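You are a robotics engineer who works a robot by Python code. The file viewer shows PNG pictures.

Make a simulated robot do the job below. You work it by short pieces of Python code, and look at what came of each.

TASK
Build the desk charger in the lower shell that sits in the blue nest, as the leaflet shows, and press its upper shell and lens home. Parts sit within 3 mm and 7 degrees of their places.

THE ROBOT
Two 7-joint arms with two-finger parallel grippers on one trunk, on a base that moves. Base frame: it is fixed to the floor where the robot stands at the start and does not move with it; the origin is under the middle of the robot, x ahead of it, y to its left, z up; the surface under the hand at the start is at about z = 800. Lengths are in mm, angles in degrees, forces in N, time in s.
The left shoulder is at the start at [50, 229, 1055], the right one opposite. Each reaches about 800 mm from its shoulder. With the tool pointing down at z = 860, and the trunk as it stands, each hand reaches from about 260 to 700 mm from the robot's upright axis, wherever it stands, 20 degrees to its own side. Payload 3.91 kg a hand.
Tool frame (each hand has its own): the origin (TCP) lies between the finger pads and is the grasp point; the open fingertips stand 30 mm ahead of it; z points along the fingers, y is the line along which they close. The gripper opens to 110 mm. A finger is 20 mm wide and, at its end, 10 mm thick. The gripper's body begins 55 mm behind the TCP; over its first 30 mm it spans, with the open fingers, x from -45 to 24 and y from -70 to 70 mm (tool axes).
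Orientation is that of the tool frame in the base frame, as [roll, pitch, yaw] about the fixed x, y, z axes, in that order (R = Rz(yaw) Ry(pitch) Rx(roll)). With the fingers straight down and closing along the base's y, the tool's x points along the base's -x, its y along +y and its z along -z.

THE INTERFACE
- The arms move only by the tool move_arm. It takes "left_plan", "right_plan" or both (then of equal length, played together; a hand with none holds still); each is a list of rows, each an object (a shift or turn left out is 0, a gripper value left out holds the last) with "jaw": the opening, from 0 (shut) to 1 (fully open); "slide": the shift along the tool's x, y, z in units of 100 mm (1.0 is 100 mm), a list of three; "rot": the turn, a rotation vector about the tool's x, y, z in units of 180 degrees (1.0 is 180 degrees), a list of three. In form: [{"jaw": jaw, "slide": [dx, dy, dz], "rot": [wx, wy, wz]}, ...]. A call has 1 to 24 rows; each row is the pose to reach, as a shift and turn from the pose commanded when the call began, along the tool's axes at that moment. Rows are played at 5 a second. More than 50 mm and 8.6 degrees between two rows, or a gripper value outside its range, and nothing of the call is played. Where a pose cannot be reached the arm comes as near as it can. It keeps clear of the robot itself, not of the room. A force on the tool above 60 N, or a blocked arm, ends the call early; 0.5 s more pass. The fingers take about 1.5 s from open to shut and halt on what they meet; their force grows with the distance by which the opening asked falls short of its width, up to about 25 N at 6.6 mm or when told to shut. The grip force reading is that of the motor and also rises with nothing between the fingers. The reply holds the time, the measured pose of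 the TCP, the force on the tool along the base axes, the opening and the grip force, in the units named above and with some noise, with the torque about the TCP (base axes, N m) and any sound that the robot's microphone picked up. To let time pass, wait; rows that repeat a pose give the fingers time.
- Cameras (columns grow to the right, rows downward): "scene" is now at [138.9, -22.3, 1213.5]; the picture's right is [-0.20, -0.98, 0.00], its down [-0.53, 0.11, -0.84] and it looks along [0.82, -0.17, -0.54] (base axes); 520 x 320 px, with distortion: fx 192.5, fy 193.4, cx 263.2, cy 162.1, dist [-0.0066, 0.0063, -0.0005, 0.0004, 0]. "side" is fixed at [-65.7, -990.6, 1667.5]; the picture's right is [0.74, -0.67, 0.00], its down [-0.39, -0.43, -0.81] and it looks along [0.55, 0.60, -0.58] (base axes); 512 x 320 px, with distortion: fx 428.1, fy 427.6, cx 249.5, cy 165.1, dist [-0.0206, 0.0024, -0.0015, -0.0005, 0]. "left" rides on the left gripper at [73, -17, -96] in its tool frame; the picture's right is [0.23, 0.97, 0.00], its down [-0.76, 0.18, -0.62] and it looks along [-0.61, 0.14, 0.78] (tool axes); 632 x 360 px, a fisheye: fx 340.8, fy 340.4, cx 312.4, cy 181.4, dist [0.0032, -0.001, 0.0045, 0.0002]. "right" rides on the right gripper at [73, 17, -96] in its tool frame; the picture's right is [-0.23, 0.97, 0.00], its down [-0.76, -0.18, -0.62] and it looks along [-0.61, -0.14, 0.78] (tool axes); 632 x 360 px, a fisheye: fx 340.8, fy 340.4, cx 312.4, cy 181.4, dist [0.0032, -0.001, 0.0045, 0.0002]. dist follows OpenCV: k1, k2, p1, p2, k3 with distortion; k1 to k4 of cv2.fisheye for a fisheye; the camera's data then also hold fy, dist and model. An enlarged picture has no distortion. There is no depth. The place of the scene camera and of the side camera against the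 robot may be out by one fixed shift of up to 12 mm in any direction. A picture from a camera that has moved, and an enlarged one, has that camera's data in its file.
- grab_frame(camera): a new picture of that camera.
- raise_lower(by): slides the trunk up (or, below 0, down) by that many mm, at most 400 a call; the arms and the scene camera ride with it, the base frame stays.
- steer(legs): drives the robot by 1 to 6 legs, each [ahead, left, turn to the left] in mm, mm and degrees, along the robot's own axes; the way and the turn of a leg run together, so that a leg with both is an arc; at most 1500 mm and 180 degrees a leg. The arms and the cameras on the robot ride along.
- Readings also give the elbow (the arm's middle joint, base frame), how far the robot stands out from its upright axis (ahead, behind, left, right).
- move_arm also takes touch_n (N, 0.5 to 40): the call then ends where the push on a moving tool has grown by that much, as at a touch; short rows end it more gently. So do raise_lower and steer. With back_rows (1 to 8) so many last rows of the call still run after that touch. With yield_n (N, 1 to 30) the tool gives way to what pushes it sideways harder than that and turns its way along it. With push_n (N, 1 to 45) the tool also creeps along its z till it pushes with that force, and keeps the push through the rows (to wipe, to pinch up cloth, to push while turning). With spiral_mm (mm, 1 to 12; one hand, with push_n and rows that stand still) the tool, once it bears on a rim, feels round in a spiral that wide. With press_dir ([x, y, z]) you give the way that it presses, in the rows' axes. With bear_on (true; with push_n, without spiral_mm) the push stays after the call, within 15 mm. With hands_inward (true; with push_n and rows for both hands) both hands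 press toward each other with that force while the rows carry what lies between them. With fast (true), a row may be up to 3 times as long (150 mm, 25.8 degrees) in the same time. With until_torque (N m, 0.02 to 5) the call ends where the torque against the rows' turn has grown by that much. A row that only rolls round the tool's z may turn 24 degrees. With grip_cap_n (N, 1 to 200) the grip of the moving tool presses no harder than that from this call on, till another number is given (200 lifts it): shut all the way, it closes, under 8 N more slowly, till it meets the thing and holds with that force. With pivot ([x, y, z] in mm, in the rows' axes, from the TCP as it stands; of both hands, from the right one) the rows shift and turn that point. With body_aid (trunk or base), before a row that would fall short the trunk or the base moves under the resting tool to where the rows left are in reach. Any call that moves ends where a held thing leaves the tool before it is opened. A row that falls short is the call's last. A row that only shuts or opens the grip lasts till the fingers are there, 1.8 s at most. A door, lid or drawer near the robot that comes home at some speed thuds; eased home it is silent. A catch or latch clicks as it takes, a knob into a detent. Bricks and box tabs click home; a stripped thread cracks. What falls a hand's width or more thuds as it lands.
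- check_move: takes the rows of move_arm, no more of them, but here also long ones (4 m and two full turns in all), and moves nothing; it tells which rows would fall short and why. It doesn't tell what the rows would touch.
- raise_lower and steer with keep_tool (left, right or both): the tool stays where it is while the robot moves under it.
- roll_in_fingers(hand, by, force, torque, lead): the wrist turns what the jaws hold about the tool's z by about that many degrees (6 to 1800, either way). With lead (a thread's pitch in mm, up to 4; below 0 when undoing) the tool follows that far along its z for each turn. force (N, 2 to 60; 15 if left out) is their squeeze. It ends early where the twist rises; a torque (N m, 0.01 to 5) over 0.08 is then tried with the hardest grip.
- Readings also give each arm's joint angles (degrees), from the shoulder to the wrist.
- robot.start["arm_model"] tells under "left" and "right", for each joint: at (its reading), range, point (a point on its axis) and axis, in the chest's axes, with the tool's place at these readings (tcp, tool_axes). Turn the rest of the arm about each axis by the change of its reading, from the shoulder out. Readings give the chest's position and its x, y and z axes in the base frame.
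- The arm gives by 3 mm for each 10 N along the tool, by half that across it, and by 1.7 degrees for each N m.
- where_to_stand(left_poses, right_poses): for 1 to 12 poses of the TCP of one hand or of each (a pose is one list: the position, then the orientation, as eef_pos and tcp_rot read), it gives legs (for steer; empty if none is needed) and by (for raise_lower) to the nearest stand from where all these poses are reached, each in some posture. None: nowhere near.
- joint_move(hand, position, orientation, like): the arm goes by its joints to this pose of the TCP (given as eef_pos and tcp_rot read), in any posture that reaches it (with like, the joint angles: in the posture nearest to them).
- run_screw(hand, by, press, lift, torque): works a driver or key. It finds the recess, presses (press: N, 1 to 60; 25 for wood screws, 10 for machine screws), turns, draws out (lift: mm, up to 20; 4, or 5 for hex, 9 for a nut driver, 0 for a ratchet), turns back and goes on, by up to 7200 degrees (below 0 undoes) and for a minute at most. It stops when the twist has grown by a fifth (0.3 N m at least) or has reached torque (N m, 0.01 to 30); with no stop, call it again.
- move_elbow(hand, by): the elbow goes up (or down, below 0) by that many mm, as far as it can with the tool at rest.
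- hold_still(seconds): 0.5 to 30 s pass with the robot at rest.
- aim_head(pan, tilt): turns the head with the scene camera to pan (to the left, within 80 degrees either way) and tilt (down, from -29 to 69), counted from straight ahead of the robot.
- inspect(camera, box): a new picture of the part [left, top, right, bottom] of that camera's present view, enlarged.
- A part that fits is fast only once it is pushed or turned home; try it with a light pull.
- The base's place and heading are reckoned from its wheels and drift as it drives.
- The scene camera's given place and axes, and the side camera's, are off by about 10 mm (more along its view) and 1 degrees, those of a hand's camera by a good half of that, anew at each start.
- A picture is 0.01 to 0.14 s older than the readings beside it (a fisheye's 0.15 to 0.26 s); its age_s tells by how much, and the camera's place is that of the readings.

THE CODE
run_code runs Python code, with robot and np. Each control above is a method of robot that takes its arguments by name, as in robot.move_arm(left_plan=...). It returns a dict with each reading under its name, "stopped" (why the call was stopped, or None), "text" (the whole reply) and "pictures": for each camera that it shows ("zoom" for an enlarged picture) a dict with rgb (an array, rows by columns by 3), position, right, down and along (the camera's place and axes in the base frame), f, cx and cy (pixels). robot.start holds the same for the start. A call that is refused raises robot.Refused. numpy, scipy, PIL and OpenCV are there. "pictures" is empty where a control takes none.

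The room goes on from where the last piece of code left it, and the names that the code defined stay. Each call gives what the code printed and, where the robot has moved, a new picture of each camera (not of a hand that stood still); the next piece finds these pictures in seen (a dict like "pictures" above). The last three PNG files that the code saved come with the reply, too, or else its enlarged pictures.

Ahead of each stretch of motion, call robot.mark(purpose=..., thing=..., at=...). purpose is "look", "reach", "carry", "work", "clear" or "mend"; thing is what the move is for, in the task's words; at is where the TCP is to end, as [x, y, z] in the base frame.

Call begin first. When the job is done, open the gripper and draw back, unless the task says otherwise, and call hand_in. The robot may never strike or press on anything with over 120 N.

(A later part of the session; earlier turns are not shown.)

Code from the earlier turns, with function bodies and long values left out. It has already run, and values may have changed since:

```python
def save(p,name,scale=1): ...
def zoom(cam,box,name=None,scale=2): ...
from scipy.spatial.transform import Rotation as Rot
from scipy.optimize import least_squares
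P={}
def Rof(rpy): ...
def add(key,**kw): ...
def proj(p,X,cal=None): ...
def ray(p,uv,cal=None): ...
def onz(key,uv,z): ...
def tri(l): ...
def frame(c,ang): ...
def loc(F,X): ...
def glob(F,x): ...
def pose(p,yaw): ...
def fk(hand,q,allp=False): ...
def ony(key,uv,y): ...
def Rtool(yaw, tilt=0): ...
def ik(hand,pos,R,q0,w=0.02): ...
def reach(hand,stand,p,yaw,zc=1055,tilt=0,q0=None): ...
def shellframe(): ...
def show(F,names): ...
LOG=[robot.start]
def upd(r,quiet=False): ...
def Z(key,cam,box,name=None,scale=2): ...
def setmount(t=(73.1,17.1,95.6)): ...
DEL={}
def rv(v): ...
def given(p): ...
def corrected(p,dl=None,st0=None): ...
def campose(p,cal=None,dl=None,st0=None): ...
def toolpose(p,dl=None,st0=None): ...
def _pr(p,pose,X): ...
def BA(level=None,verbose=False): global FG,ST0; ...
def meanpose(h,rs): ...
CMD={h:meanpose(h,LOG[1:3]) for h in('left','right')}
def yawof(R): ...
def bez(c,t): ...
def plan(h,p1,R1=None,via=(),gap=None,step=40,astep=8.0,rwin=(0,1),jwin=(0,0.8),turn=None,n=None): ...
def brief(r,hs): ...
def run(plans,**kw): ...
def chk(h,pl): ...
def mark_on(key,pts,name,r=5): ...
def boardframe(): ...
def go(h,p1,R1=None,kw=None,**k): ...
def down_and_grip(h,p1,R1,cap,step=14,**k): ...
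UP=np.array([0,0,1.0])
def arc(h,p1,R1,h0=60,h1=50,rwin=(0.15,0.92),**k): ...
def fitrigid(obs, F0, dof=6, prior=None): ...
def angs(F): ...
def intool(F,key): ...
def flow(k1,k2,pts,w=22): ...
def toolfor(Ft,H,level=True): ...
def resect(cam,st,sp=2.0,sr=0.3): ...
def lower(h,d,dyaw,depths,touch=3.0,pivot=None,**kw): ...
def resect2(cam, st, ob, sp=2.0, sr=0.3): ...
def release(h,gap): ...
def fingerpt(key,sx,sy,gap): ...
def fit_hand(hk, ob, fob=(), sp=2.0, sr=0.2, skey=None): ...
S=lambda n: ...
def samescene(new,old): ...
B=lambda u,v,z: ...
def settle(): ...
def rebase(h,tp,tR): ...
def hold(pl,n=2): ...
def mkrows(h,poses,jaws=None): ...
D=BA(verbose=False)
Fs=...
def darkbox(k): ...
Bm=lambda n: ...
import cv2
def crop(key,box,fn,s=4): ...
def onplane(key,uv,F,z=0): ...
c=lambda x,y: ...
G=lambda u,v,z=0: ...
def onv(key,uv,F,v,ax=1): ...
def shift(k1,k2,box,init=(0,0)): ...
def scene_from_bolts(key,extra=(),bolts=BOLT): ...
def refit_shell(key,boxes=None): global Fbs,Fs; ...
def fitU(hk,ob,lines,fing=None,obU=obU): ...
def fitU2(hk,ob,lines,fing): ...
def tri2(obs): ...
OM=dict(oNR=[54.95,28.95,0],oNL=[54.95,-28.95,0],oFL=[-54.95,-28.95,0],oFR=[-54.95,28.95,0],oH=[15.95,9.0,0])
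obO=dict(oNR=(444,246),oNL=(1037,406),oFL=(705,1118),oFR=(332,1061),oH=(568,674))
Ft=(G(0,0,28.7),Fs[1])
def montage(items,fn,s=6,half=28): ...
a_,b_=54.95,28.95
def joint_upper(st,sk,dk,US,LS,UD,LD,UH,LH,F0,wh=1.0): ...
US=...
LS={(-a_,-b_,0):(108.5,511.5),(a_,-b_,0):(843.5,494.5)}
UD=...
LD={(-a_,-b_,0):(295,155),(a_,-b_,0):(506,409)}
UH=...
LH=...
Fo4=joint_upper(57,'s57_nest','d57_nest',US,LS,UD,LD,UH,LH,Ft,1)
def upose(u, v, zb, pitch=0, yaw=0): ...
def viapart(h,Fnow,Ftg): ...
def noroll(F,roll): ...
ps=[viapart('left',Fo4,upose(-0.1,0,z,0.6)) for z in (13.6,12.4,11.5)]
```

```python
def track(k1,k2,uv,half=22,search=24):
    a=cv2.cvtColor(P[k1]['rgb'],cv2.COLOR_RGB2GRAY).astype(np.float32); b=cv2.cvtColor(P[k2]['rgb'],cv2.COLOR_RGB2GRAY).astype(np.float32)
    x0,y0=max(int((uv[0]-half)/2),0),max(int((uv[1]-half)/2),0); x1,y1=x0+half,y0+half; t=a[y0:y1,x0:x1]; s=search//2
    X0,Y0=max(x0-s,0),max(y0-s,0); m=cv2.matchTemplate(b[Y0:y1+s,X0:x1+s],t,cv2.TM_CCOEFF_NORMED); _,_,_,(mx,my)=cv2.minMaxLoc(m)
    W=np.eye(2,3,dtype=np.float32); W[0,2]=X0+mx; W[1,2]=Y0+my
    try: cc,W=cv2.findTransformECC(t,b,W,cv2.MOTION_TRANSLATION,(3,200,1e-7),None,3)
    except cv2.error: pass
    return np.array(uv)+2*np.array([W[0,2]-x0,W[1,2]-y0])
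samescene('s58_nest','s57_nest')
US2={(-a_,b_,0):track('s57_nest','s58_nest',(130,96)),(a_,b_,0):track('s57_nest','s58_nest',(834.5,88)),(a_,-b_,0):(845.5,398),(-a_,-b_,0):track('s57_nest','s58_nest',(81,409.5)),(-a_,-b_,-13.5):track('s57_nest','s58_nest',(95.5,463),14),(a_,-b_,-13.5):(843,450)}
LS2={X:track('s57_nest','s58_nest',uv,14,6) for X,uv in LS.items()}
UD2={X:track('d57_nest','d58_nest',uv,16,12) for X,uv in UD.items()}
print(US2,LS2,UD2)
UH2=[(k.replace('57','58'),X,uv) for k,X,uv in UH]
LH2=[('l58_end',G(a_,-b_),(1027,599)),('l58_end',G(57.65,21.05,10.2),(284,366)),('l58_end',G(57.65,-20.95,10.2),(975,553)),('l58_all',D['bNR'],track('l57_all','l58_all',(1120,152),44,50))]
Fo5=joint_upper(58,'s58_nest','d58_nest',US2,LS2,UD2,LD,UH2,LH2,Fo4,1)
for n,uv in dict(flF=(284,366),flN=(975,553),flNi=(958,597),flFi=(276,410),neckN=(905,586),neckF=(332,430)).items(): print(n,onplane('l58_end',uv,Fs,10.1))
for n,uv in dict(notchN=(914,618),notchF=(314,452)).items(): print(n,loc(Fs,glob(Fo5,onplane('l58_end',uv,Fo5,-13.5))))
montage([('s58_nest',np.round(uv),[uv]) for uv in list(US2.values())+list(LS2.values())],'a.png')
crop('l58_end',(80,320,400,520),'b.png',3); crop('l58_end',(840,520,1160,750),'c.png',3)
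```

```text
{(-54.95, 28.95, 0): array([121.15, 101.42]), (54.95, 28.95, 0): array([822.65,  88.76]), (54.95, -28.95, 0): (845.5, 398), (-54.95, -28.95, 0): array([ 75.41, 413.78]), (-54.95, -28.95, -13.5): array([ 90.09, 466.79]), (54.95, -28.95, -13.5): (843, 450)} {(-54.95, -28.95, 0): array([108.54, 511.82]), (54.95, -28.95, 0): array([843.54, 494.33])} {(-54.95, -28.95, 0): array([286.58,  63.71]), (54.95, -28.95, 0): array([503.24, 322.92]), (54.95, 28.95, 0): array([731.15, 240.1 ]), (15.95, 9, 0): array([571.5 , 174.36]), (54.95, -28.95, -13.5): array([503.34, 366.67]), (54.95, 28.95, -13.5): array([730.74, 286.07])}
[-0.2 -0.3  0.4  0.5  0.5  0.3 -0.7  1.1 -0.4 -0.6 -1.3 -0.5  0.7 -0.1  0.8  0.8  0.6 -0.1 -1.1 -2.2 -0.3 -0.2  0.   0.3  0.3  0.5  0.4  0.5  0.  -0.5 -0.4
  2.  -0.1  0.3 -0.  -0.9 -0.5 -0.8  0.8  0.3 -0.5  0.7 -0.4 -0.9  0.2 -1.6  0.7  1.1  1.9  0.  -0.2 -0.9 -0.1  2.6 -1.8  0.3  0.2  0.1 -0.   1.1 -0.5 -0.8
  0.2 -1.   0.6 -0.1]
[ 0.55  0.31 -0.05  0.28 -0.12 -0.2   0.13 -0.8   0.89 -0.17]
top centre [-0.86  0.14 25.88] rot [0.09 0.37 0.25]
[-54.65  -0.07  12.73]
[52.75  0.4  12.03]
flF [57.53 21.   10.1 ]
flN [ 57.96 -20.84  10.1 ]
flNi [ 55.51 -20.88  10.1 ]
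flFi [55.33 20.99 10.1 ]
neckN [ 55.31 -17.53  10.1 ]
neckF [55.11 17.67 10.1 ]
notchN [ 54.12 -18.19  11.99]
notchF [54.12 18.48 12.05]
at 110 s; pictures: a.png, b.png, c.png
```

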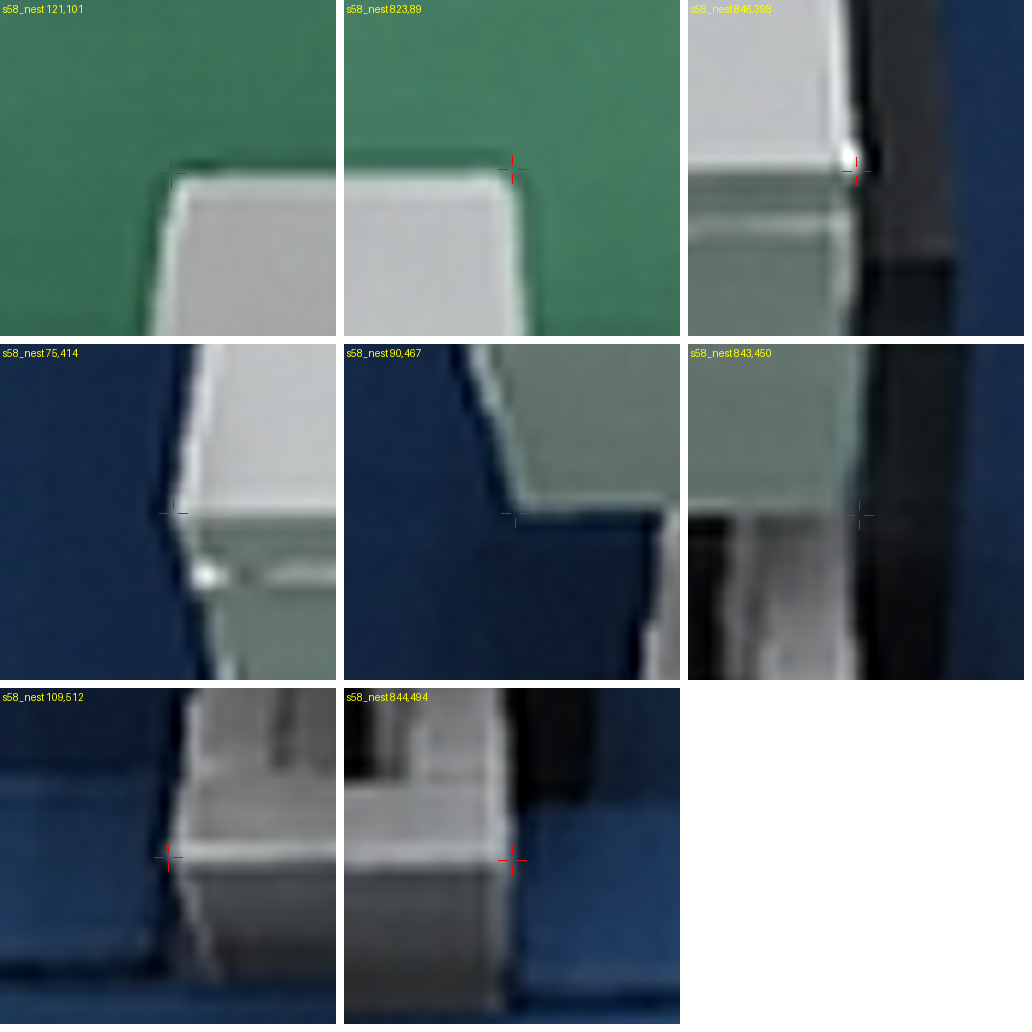

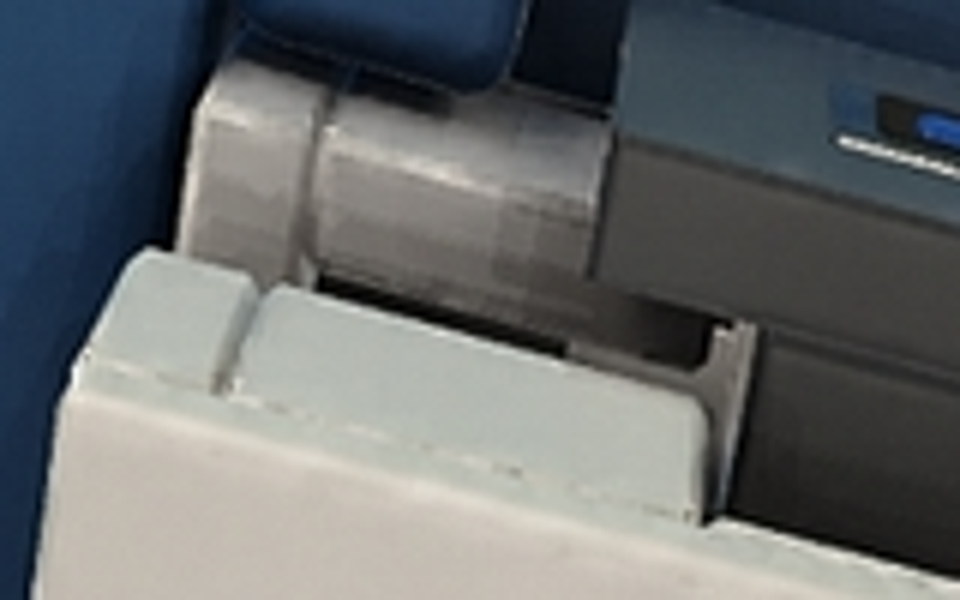

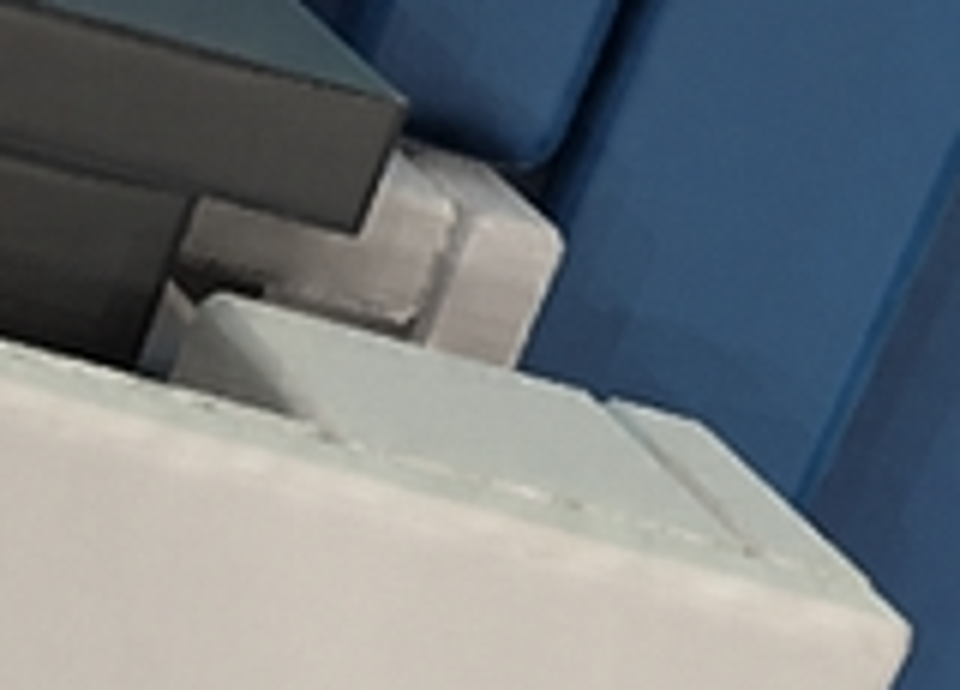

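```python
ps=[viapart('left',Fo5,upose(u,0.05,z,0.45,0.05)) for u,z in ((-0.35,12.0),(-0.1,11.5),(-0.05,11.1))]
r=run({'left':hold((ps,None),3)},touch_n=2.0)
Z('s59_nest','scene',[215,163,280,208],'a.png')
Z('d59_nest','side',[195,165,260,212])
Z('l59_all','left',[160,0,480,240])
Z('l59_end','left',[255,0,445,70],'c.png')
def remeasure(st,F0):
    sk,dk,ak,ek='s%d_nest'%st,'d%d_nest'%st,'l%d_all'%st,'l%d_end'%st
    samescene(sk,'s57_nest')
    US2={X:track('s57_nest',sk,uv,22,40) for X,uv in US.items() if X in [(-a_,b_,0),(a_,b_,0),(-a_,-b_,0)]}
    LS2={X:track('s57_nest',sk,uv,14,6) for X,uv in LS.items()}
    UD2={X:track('d57_nest',dk,uv,16,30) for X,uv in UD.items() if X[2]==0}
    UH2=[(k.replace('57',str(st)),X,track(k,k.replace('57',str(st)),uv,20,8)) for k,X,uv in UH[:5]]+[(ek,X,uv) for k,X,uv in UH[5:]]
    LH2=[(ek,G(57.65,21.05,10.2),track('l58_end',ek,(284,366),30,50)),(ek,G(57.65,-20.95,10.2),track('l58_end',ek,(975,553),30,50)),(ek,G(a_,-b_),track('l58_end',ek,(1027,599),30,50)),(ak,D['bNR'],track('l57_all',ak,(1120,152),44,60))]
    print(LH2)
    return joint_upper(st,sk,dk,US2,LS2,UD2,LD,UH2,LH2,F0,1)
Fo6=remeasure(len(LOG)-1,Fo5)
```

```text
left t 111.7 pos [603.1, -155.2, 871.5] yaw 77.40 err [1.49 0.15 0.  ] [-0.07  0.12  0.32] F [0.5, 0.5, -0.6] T [0.0, 0.02, 0.0] gap 57.7 grip 12.3 elbow [693.3, 131.3, 1072.9] q [94.2, 41.4, -93.7, 123.6, -87.6, 87.7, 9.1] chest z 1055.7
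stopped: None ["left joints allow a turn about the tool's z of: [180.0, -160.0]"]
[('l59_end', array([ 608.81, -214.68,  835.51]), array([280.27, 388.29])), ('l59_end', array([ 567.86, -205.33,  835.51]), array([974.44, 575.73])), ('l59_end', array([ 560.66, -200.92,  825.31]), array([1026.62,  620.35])), ('l59_all', array([ 542.39, -217.67,  814.59]), array([1147.15,  159.47]))]
[-1.  -0.7  0.   0.1 -1.3  1.3  0.9 -0.1  0.9  0.5  0.8 -0.1 -0.7 -1.4 -0.1  0.2 -0.1 -0.1 -0.  -0.5 -0.4  2.   1.1 -0.6  0.7 -0.6  0.2 -0.9  1.5  1.7 -6.2
 -2.9  0.4  0.6  0.9 -1.2  0.8  1.3 -0.2  0.4  0.2  2.8  2.1 -0.1 -1.9 -0.8 -0.1 -0.3  0.3  1.  -0.2 -0.9  0.3 -0.9  0.6 -0.1]
[-0.19 -0.67  0.71  0.25 -0.04 -0.22  0.26 -0.69  0.87 -0.14]
top centre [ 0.06  0.15 24.43] rot [0.37 0.34 0.17]
[-53.72   0.07  11.25]
[53.68  0.4  10.62]
at 112 s; pictures: scene, side, a.png, c.png
```

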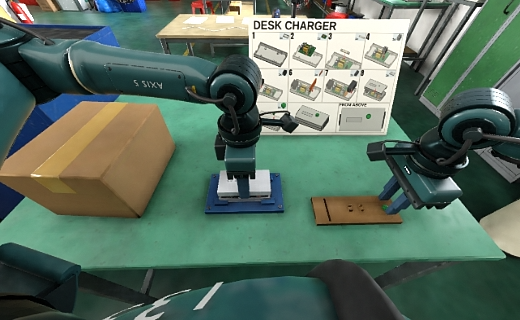

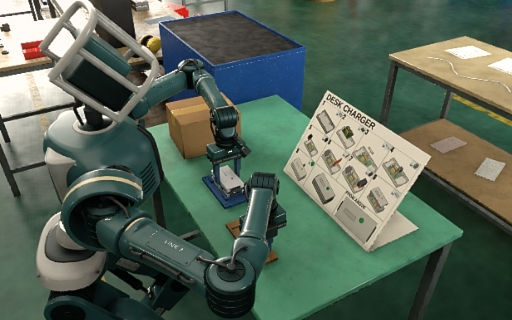

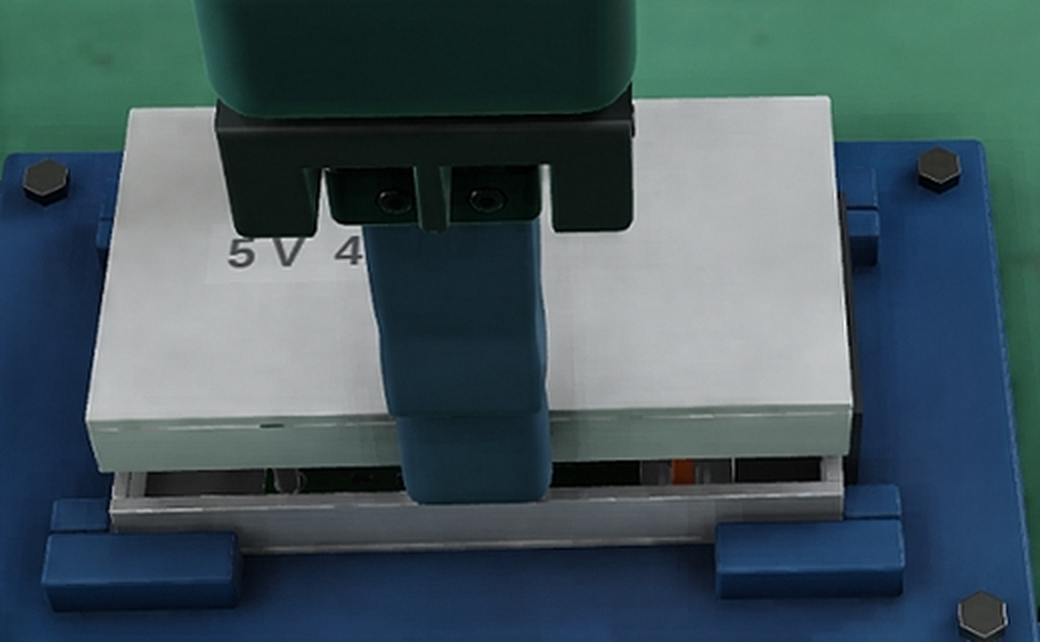

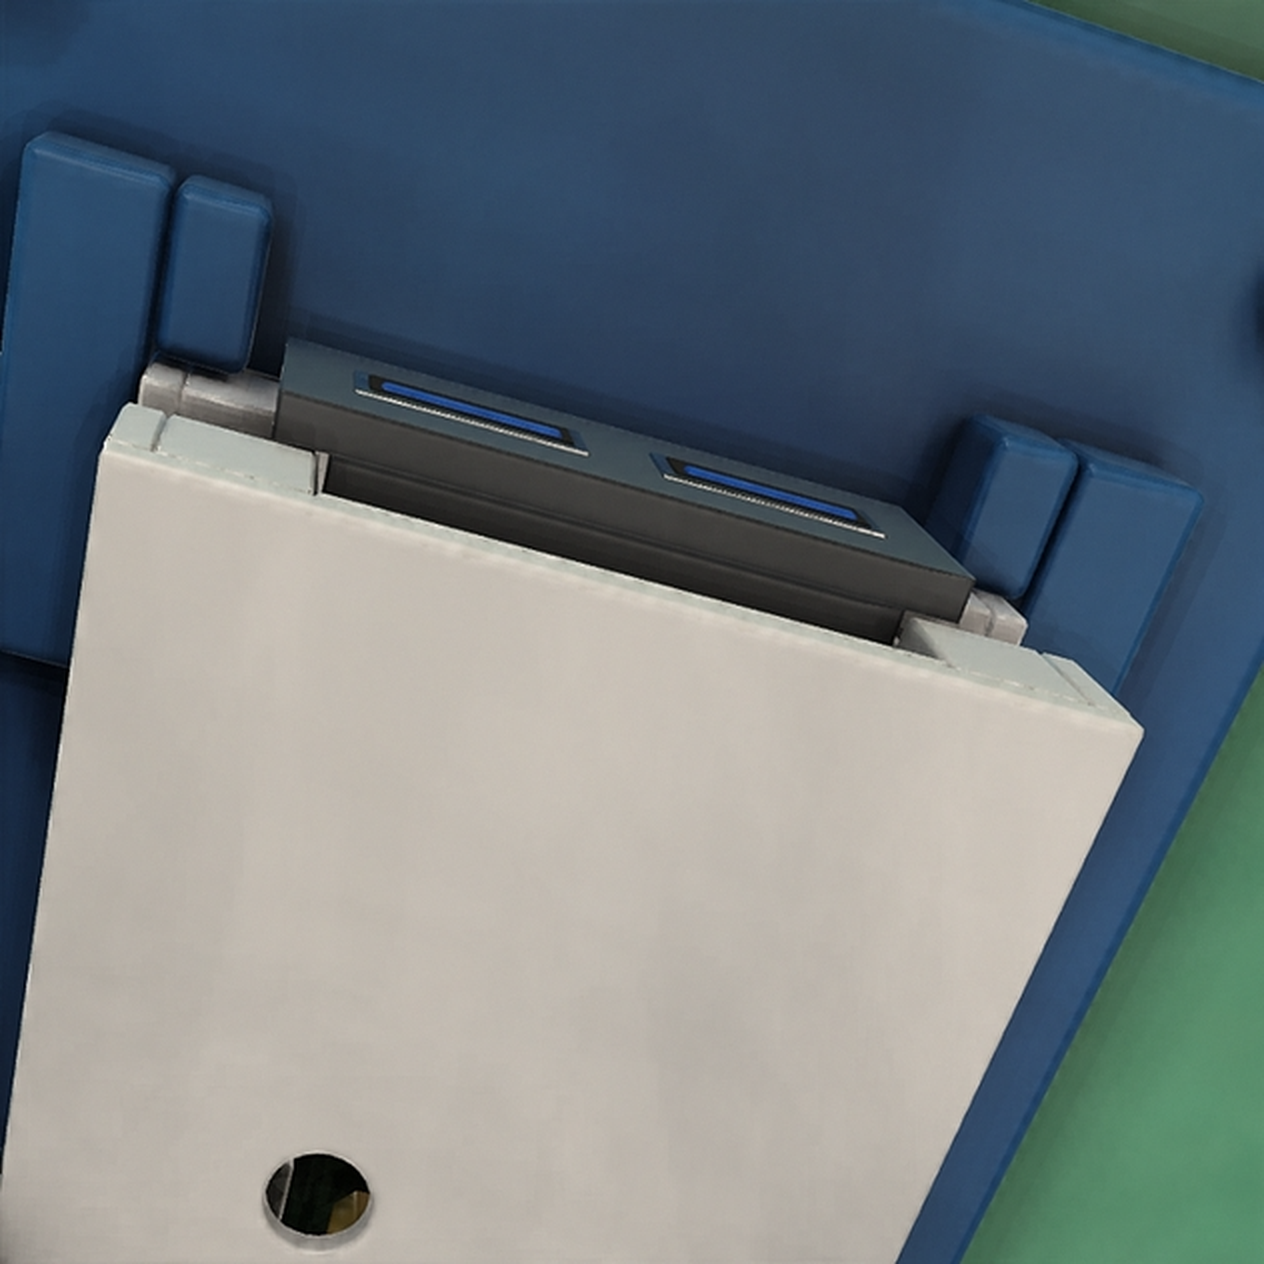

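```python
Fo6=(Fo6[0],Fo6[1]@rv([-0.27,0,0]))  # the roll of that fit came from one badly tracked corner
ps=[viapart('left',Fo6,noroll(upose(u,0.12,z,pt_,0.08),0.1)) for u,z,pt_ in ((0.0,10.3,0.34),(0.2,9.8,0.34),(0.25,9.0,0.3),(0.2,7.5,0.2),(0.1,5.5,0.1),(0.05,3.5,0),(0.0,1.5,0),(0,0,0))]
robot.mark(purpose='carry',thing='upper shell',at=ps[-1][0].tolist())
r=run({'left':hold((ps,None),2)},touch_n=3.0)
st=len(LOG)-1
Z('s%d_nest'%st,'scene',[215,163,280,208],'a.png')
Z('d%d_nest'%st,'side',[195,165,260,212],'b.png')
Z('l%d_all'%st,'left',[160,0,480,240])
Z('l%d_end'%st,'left',[255,0,445,70],'c.png'); print(st)
```

```text
left t 114.2 pos [600.9, -154.7, 860.7] yaw 77.10 err [0. 0. 0.] [ 0.1  -0.22  0.11] F [0.4, -0.5, 0.6] T [-0.05, 0.02, -0.01] gap 57.7 grip 12.0 elbow [692.9, 129.6, 1067.6] q [93.1, 41.4, -94.4, 123.7, -89.3, 86.9, 9.0] chest z 1055.6
stopped: stopped in row 10 (left hand): the force on the tool changed by as much as was asked; the commanded pose now lies on the row's line, as far along as the tool got ["left joints allow a turn about the tool's z of: [180.0, -160.0]", 'heard: snap', "stopped in row 10 (left hand): the force on the tool changed by as much as was asked; the commanded pose now lies on the row's line, as far along as the tool got"]
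60
at 114 s; pictures: scene, left, side, a.png, b.png, c.png
```

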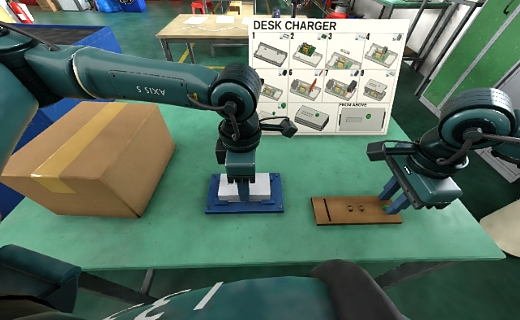

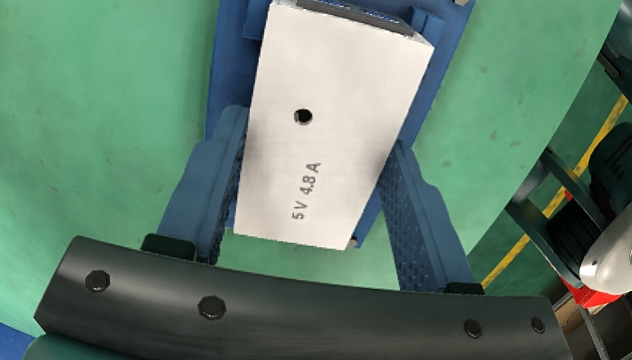

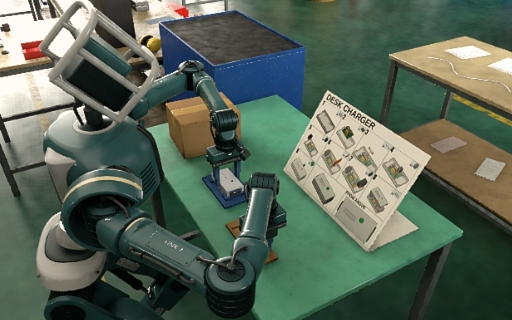

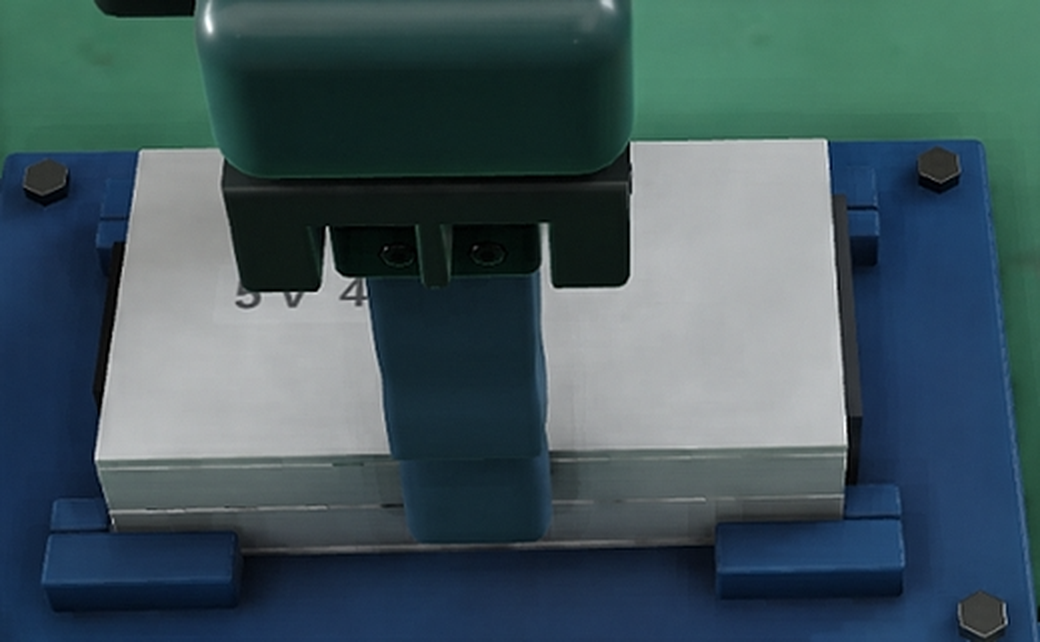

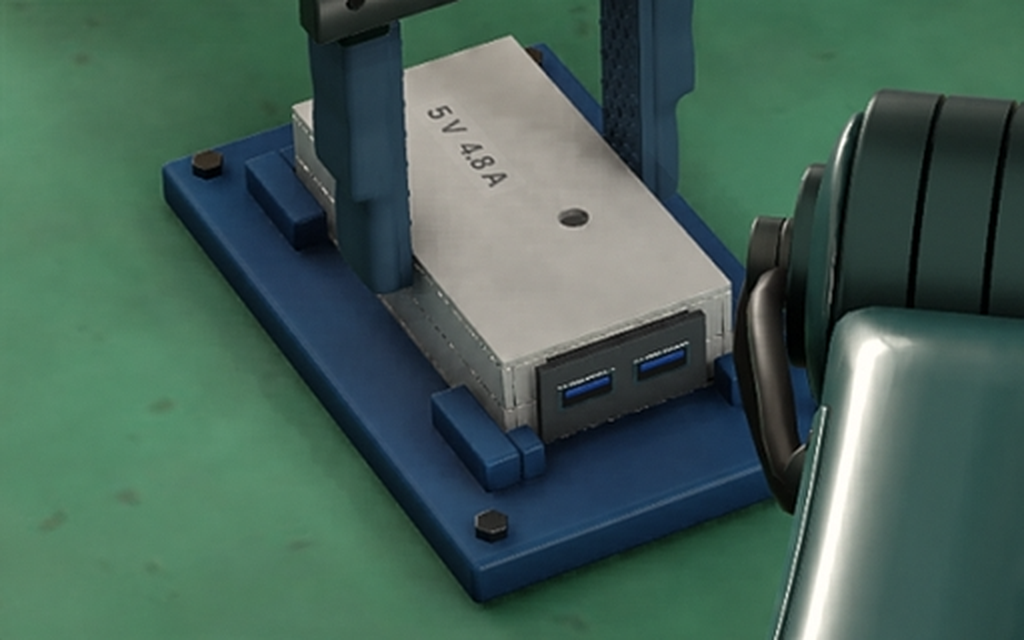

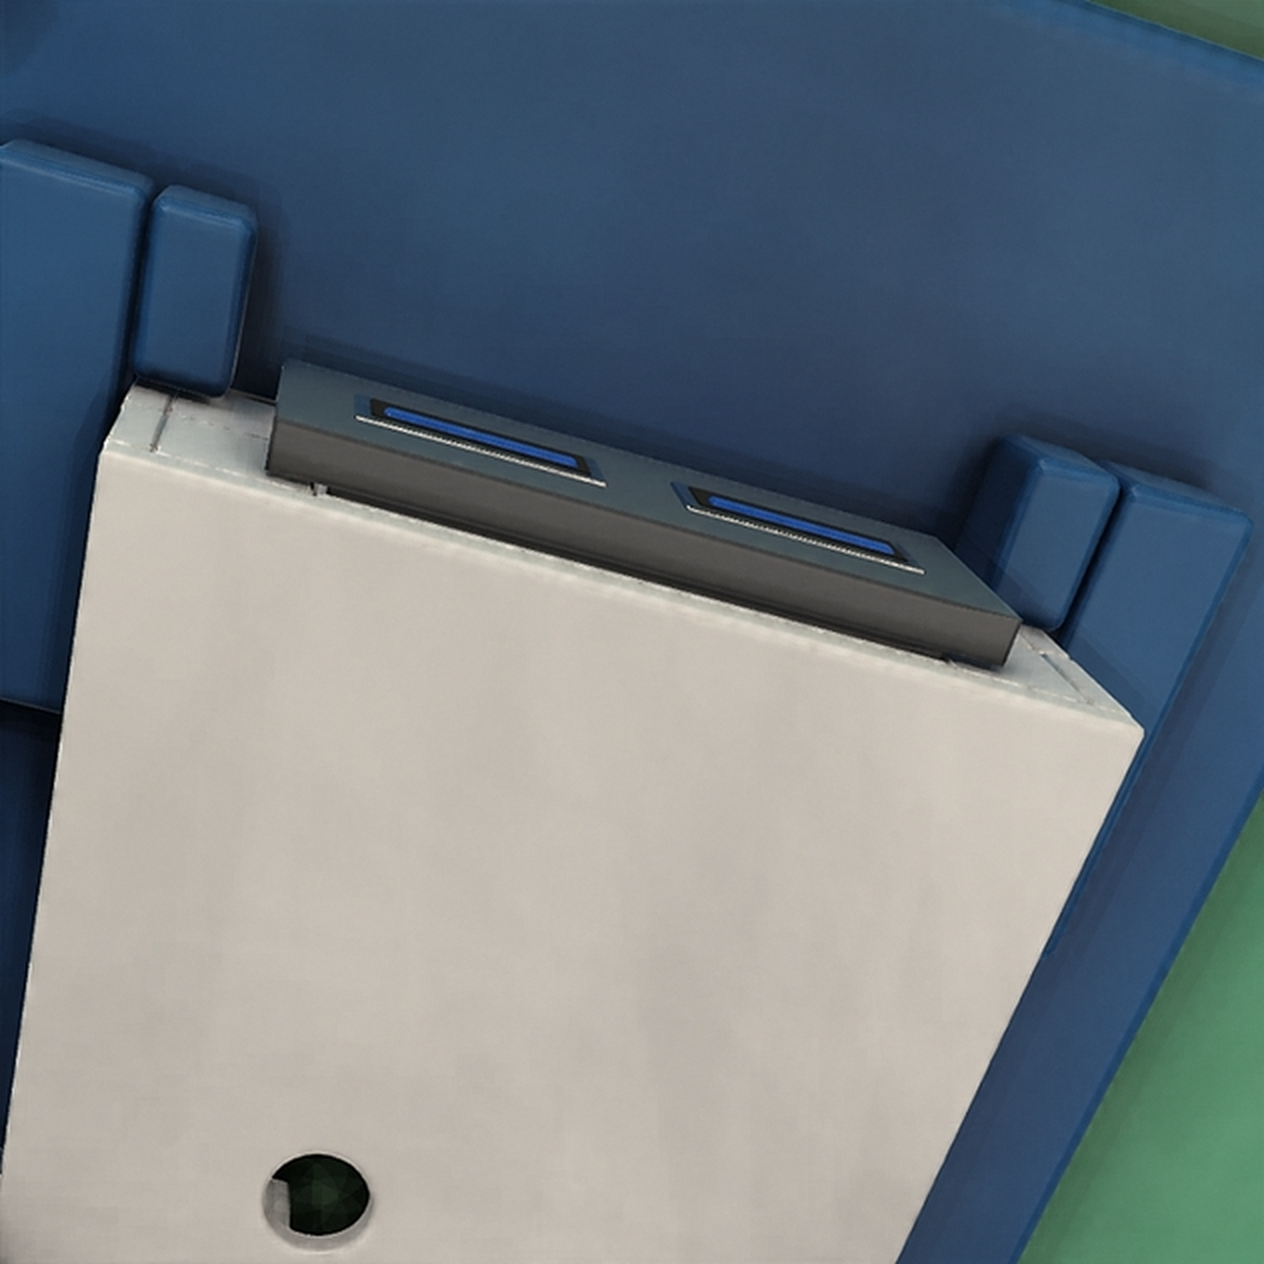

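```python
samescene('s60_nest','s57_nest')
print([onv('s60_nest',uv,Fs,v) for uv,v in [((95,460),-28.95),((845,446),-28.95),((139,150),28.95),((826,139),28.95)]])
p,R=CMD['left']
robot.mark(purpose='work',thing='upper shell',at=(p-UP*0.5).tolist())
r=run({'left':([(p-UP*z,R) for z in (1.5,3,4.5,4.5,4.5)],None)},touch_n=16)
st=len(LOG)-1
Z('s%d_nest'%st,'scene',[215,163,280,208],'a.png')
Z('d%d_nest'%st,'side',[195,165,260,212],'b.png')
Z('l%d_all'%st,'left',[160,0,480,240],'c.png'); print(st)
for uv in [(139,150),(826,139),(95,460),(845,446),(45,178),(938,165)]: print(track('s60_nest','s%d_nest'%st,uv)-uv)
for uv in obO.values(): print(track('l60_all','l%d_all'%st,uv)-uv)
```

```text
[array([-54.71, -28.95,  14.43]), array([ 54.53, -28.95,  13.78]), array([-54.94,  28.95,  14.18]), array([54.83, 28.95, 13.77])]
left t 115.4 pos [600.9, -154.6, 860.6] yaw 77.10 err [0.  0.1 4.4] [-0.   -0.2   0.11] F [-1.3, -0.3, 9.2] T [0.04, 0.06, -0.02] gap 57.7 grip 12.7 elbow [692.9, 129.6, 1067.6] q [93.0, 41.5, -94.4, 123.7, -89.4, 86.8, 8.9] chest z 1055.7
stopped: None ["left joints allow a turn about the tool's z of: [180.0, -160.0]"]
61
[-0.1   0.15]
[-0.72 -0.38]
[-0.04 -0.21]
[-0.95 -0.33]
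[ 0.09 -0.54]
[-0.85 -0.45]
[-0.03  0.54]
[-0.11  0.16]
[0.09 0.01]
[0.09 0.06]
[0.06 0.34]
at 115 s; pictures: scene, side, a.png, b.png, c.png
```

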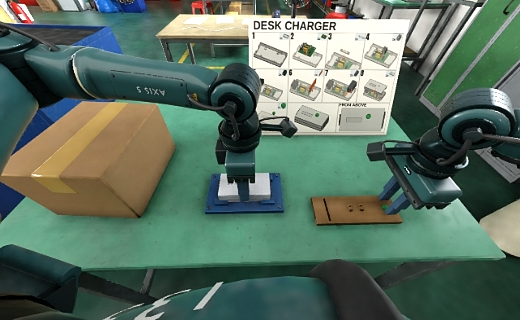

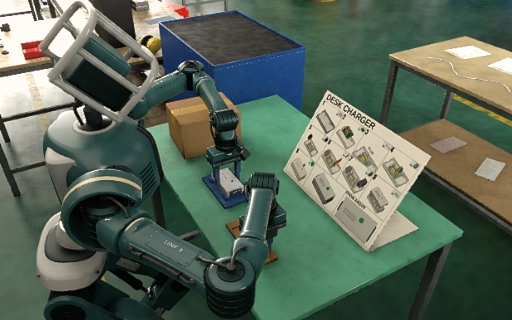

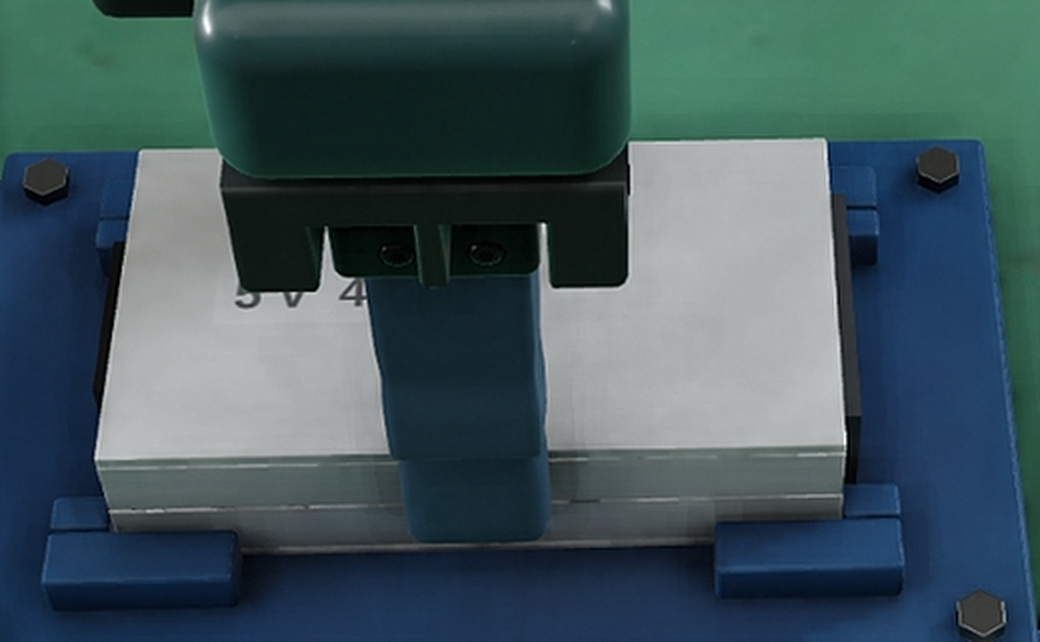

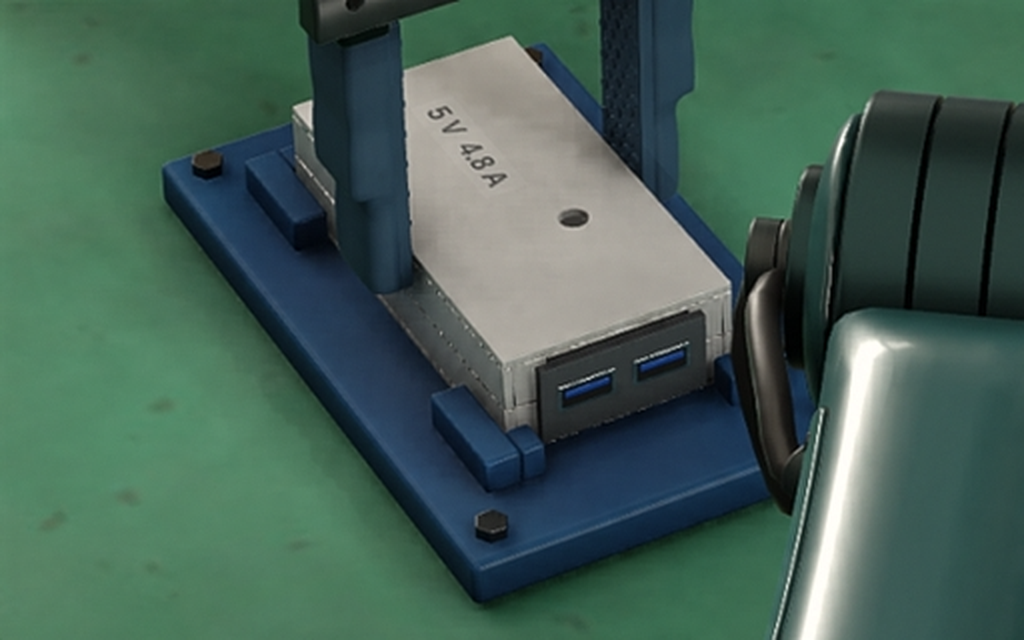

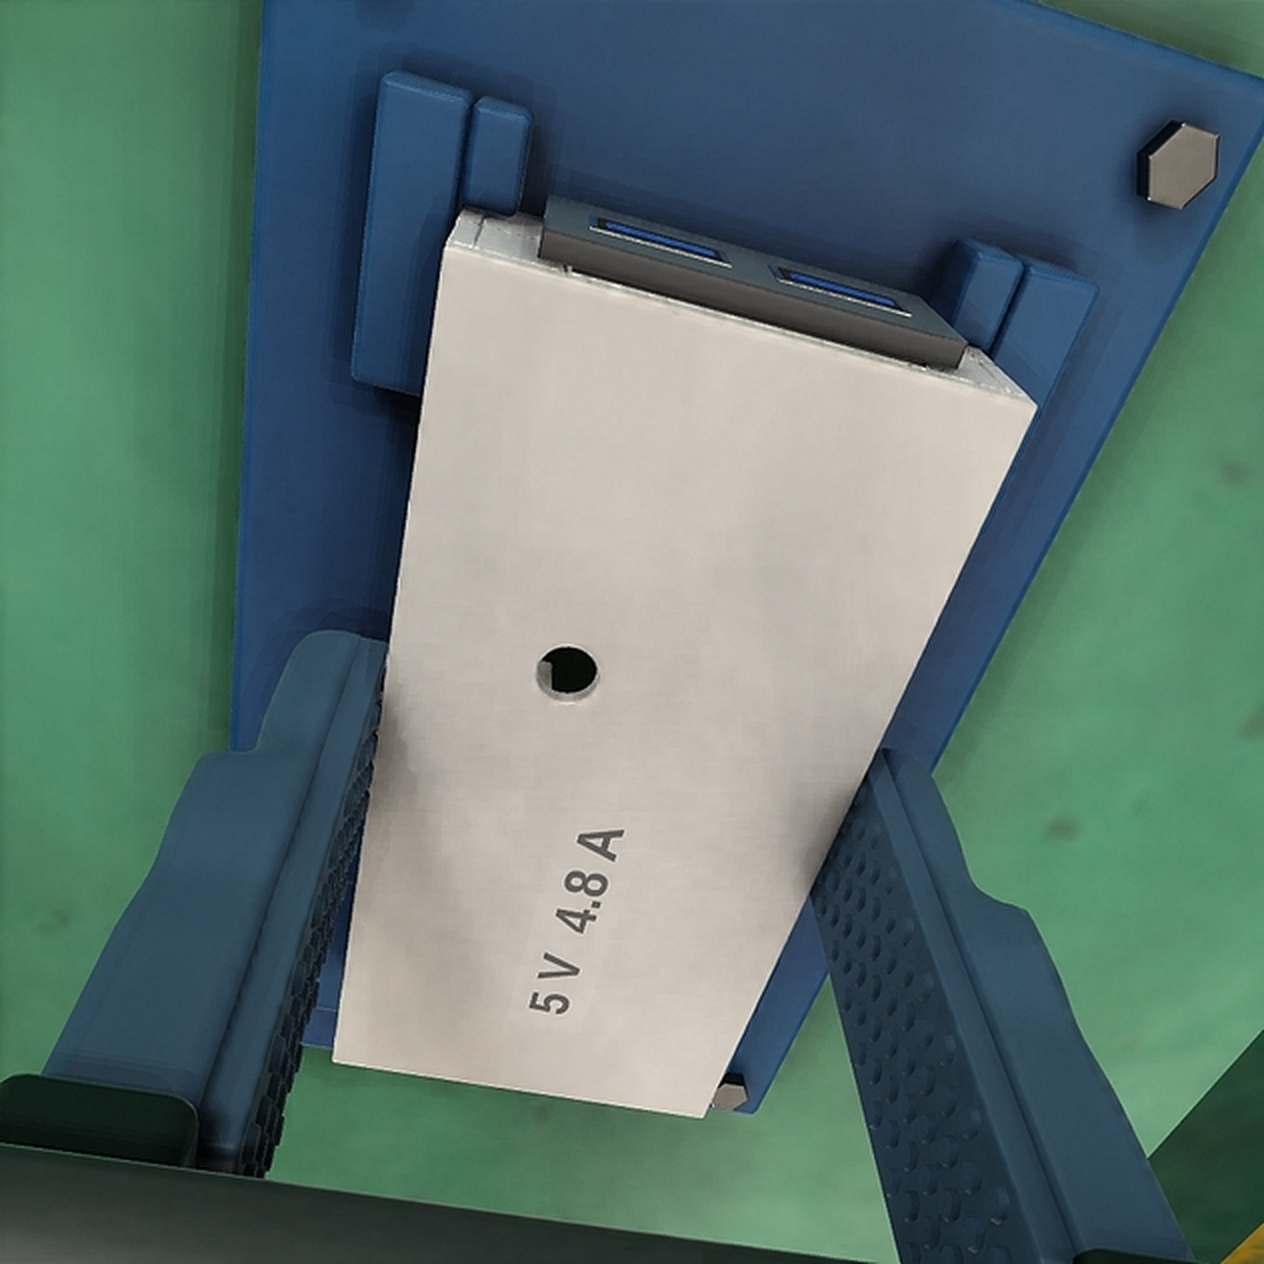

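```python
samescene('s61_nest','s57_nest')
crop('s61_nest',(80,430,300,570),'a.png',5); crop('s61_nest',(660,420,880,560),'b.png',5)
Z('d61_end','side',[222,184,246,200],'c.png')
for X in [(-a_,-b_,13.5),(-a_,-b_,0),(a_,-b_,13.5),(a_,-b_,0),(-30,-b_,-13.2),(20,-b_,-13.2)]: print(X,proj(P['s61_nest'],G(*X)))
```

```text
(-54.95, -28.95, 13.5) [ 94.55 465.29]
(-54.95, -28.95, 0) [109.26 514.37]
(54.95, -28.95, 13.5) [847.99 448.65]
(54.95, -28.95, 0) [844.38 497.71]
(-30, -28.95, -13.2) [287.04 556.29]
(20, -28.95, -13.2) [613.96 548.71]
at 115 s; pictures: a.png, b.png, c.png
```

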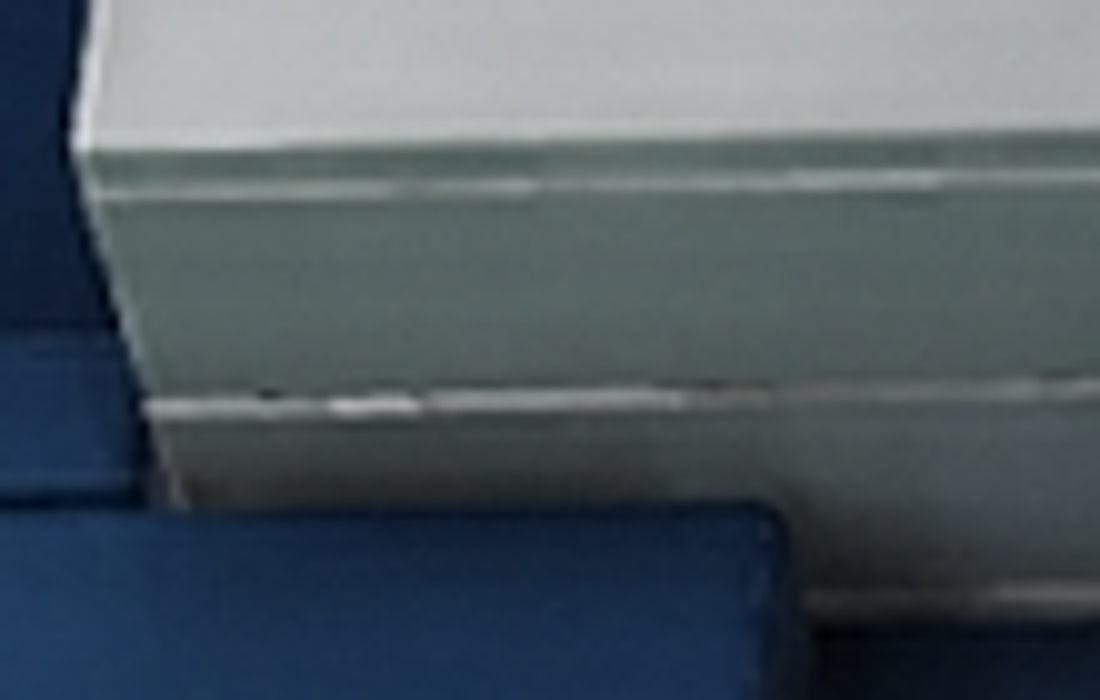

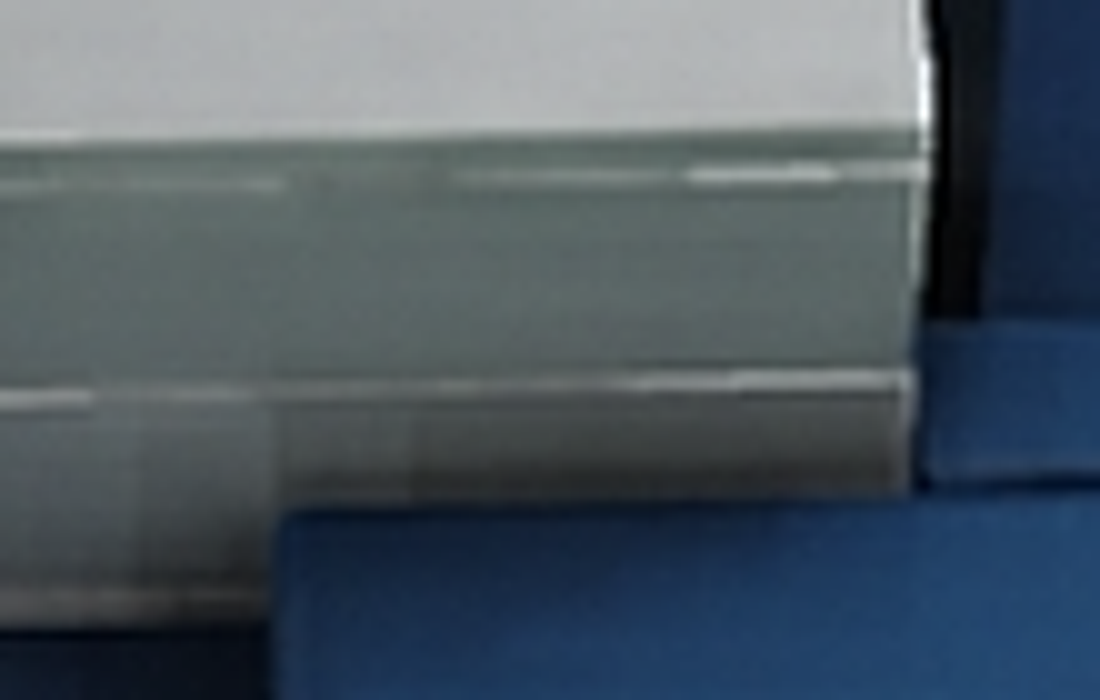

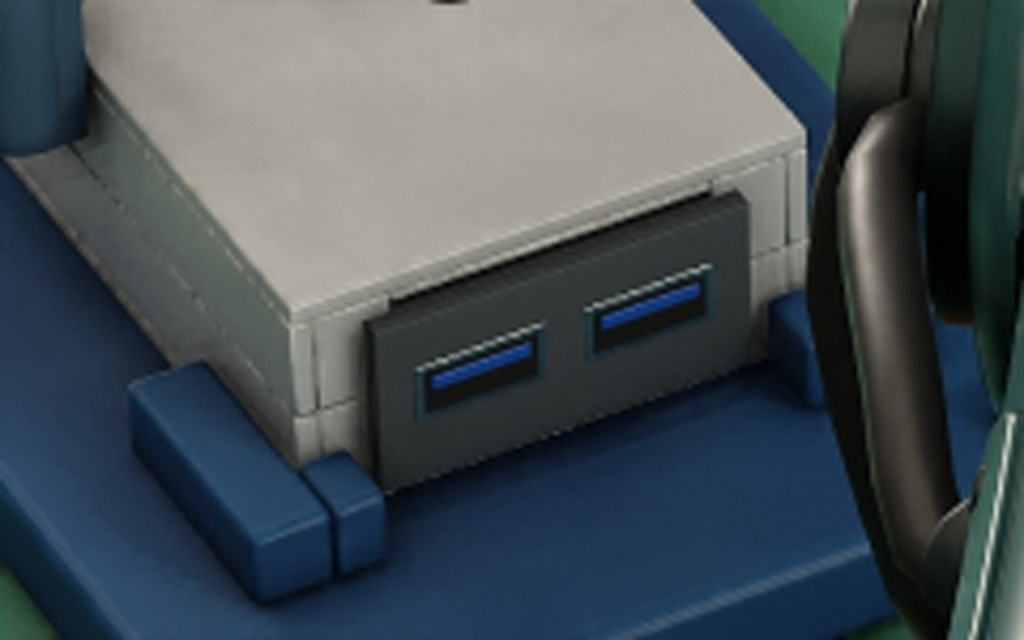

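```python
p,R=CMD['left']
robot.mark(purpose='work',thing='upper shell',at=(p+UP*6.2).tolist())
r=run({'left':([(p+UP*z,R) for z in (3,5,6.2,6.2,6.2,6.2)],None)})
st=len(LOG)-1; sk='s%d_nest'%st
Z(sk,'scene',[215,163,280,208],'a.png')
Z('d%d_end'%st,'side',[222,184,246,200],'c.png'); print(st)
for n,uv in dict(topFL=(139,150),topFR=(826,139),topNL=(95,460),topNR=(845,446),boltL=(45,178),boltR=(938,165),seamR=(835,496),footL=(300,552),footR=(650,546),usb=(858,415)).items(): print(n,track('s61_nest',sk,uv,16,16)-uv)
crop(sk,(660,420,880,560),'b.png',5)
```

```text
left t 116.7 pos [600.7, -155.0, 861.7] yaw 77.10 err [-0.2 -0.3 -0.7] [ 0.19 -0.25  0.11] F [-0.4, -0.1, -1.9] T [0.0, 0.0, 0.0] gap 57.7 grip 11.9 elbow [695.7, 132.5, 1069.7] q [93.2, 41.4, -94.2, 123.7, -89.0, 87.2, 9.0] chest z 1055.7
stopped: None ["left joints allow a turn about the tool's z of: [180.0, -160.0]"]
62
topFL [-2.75 -6.89]
topFR [ 0.67 -5.88]
topNL [-2.5  -6.85]
topNR [ 0.55 -5.55]
boltL [-0.41  0.09]
boltR [ 0.85 -0.07]
seamR [ 1.08 -4.72]
footL [-3.25 -5.88]
footR [ 0.44 -4.82]
usb [ 1.49 -5.56]
at 117 s; pictures: scene, side, a.png, c.png, b.png
```

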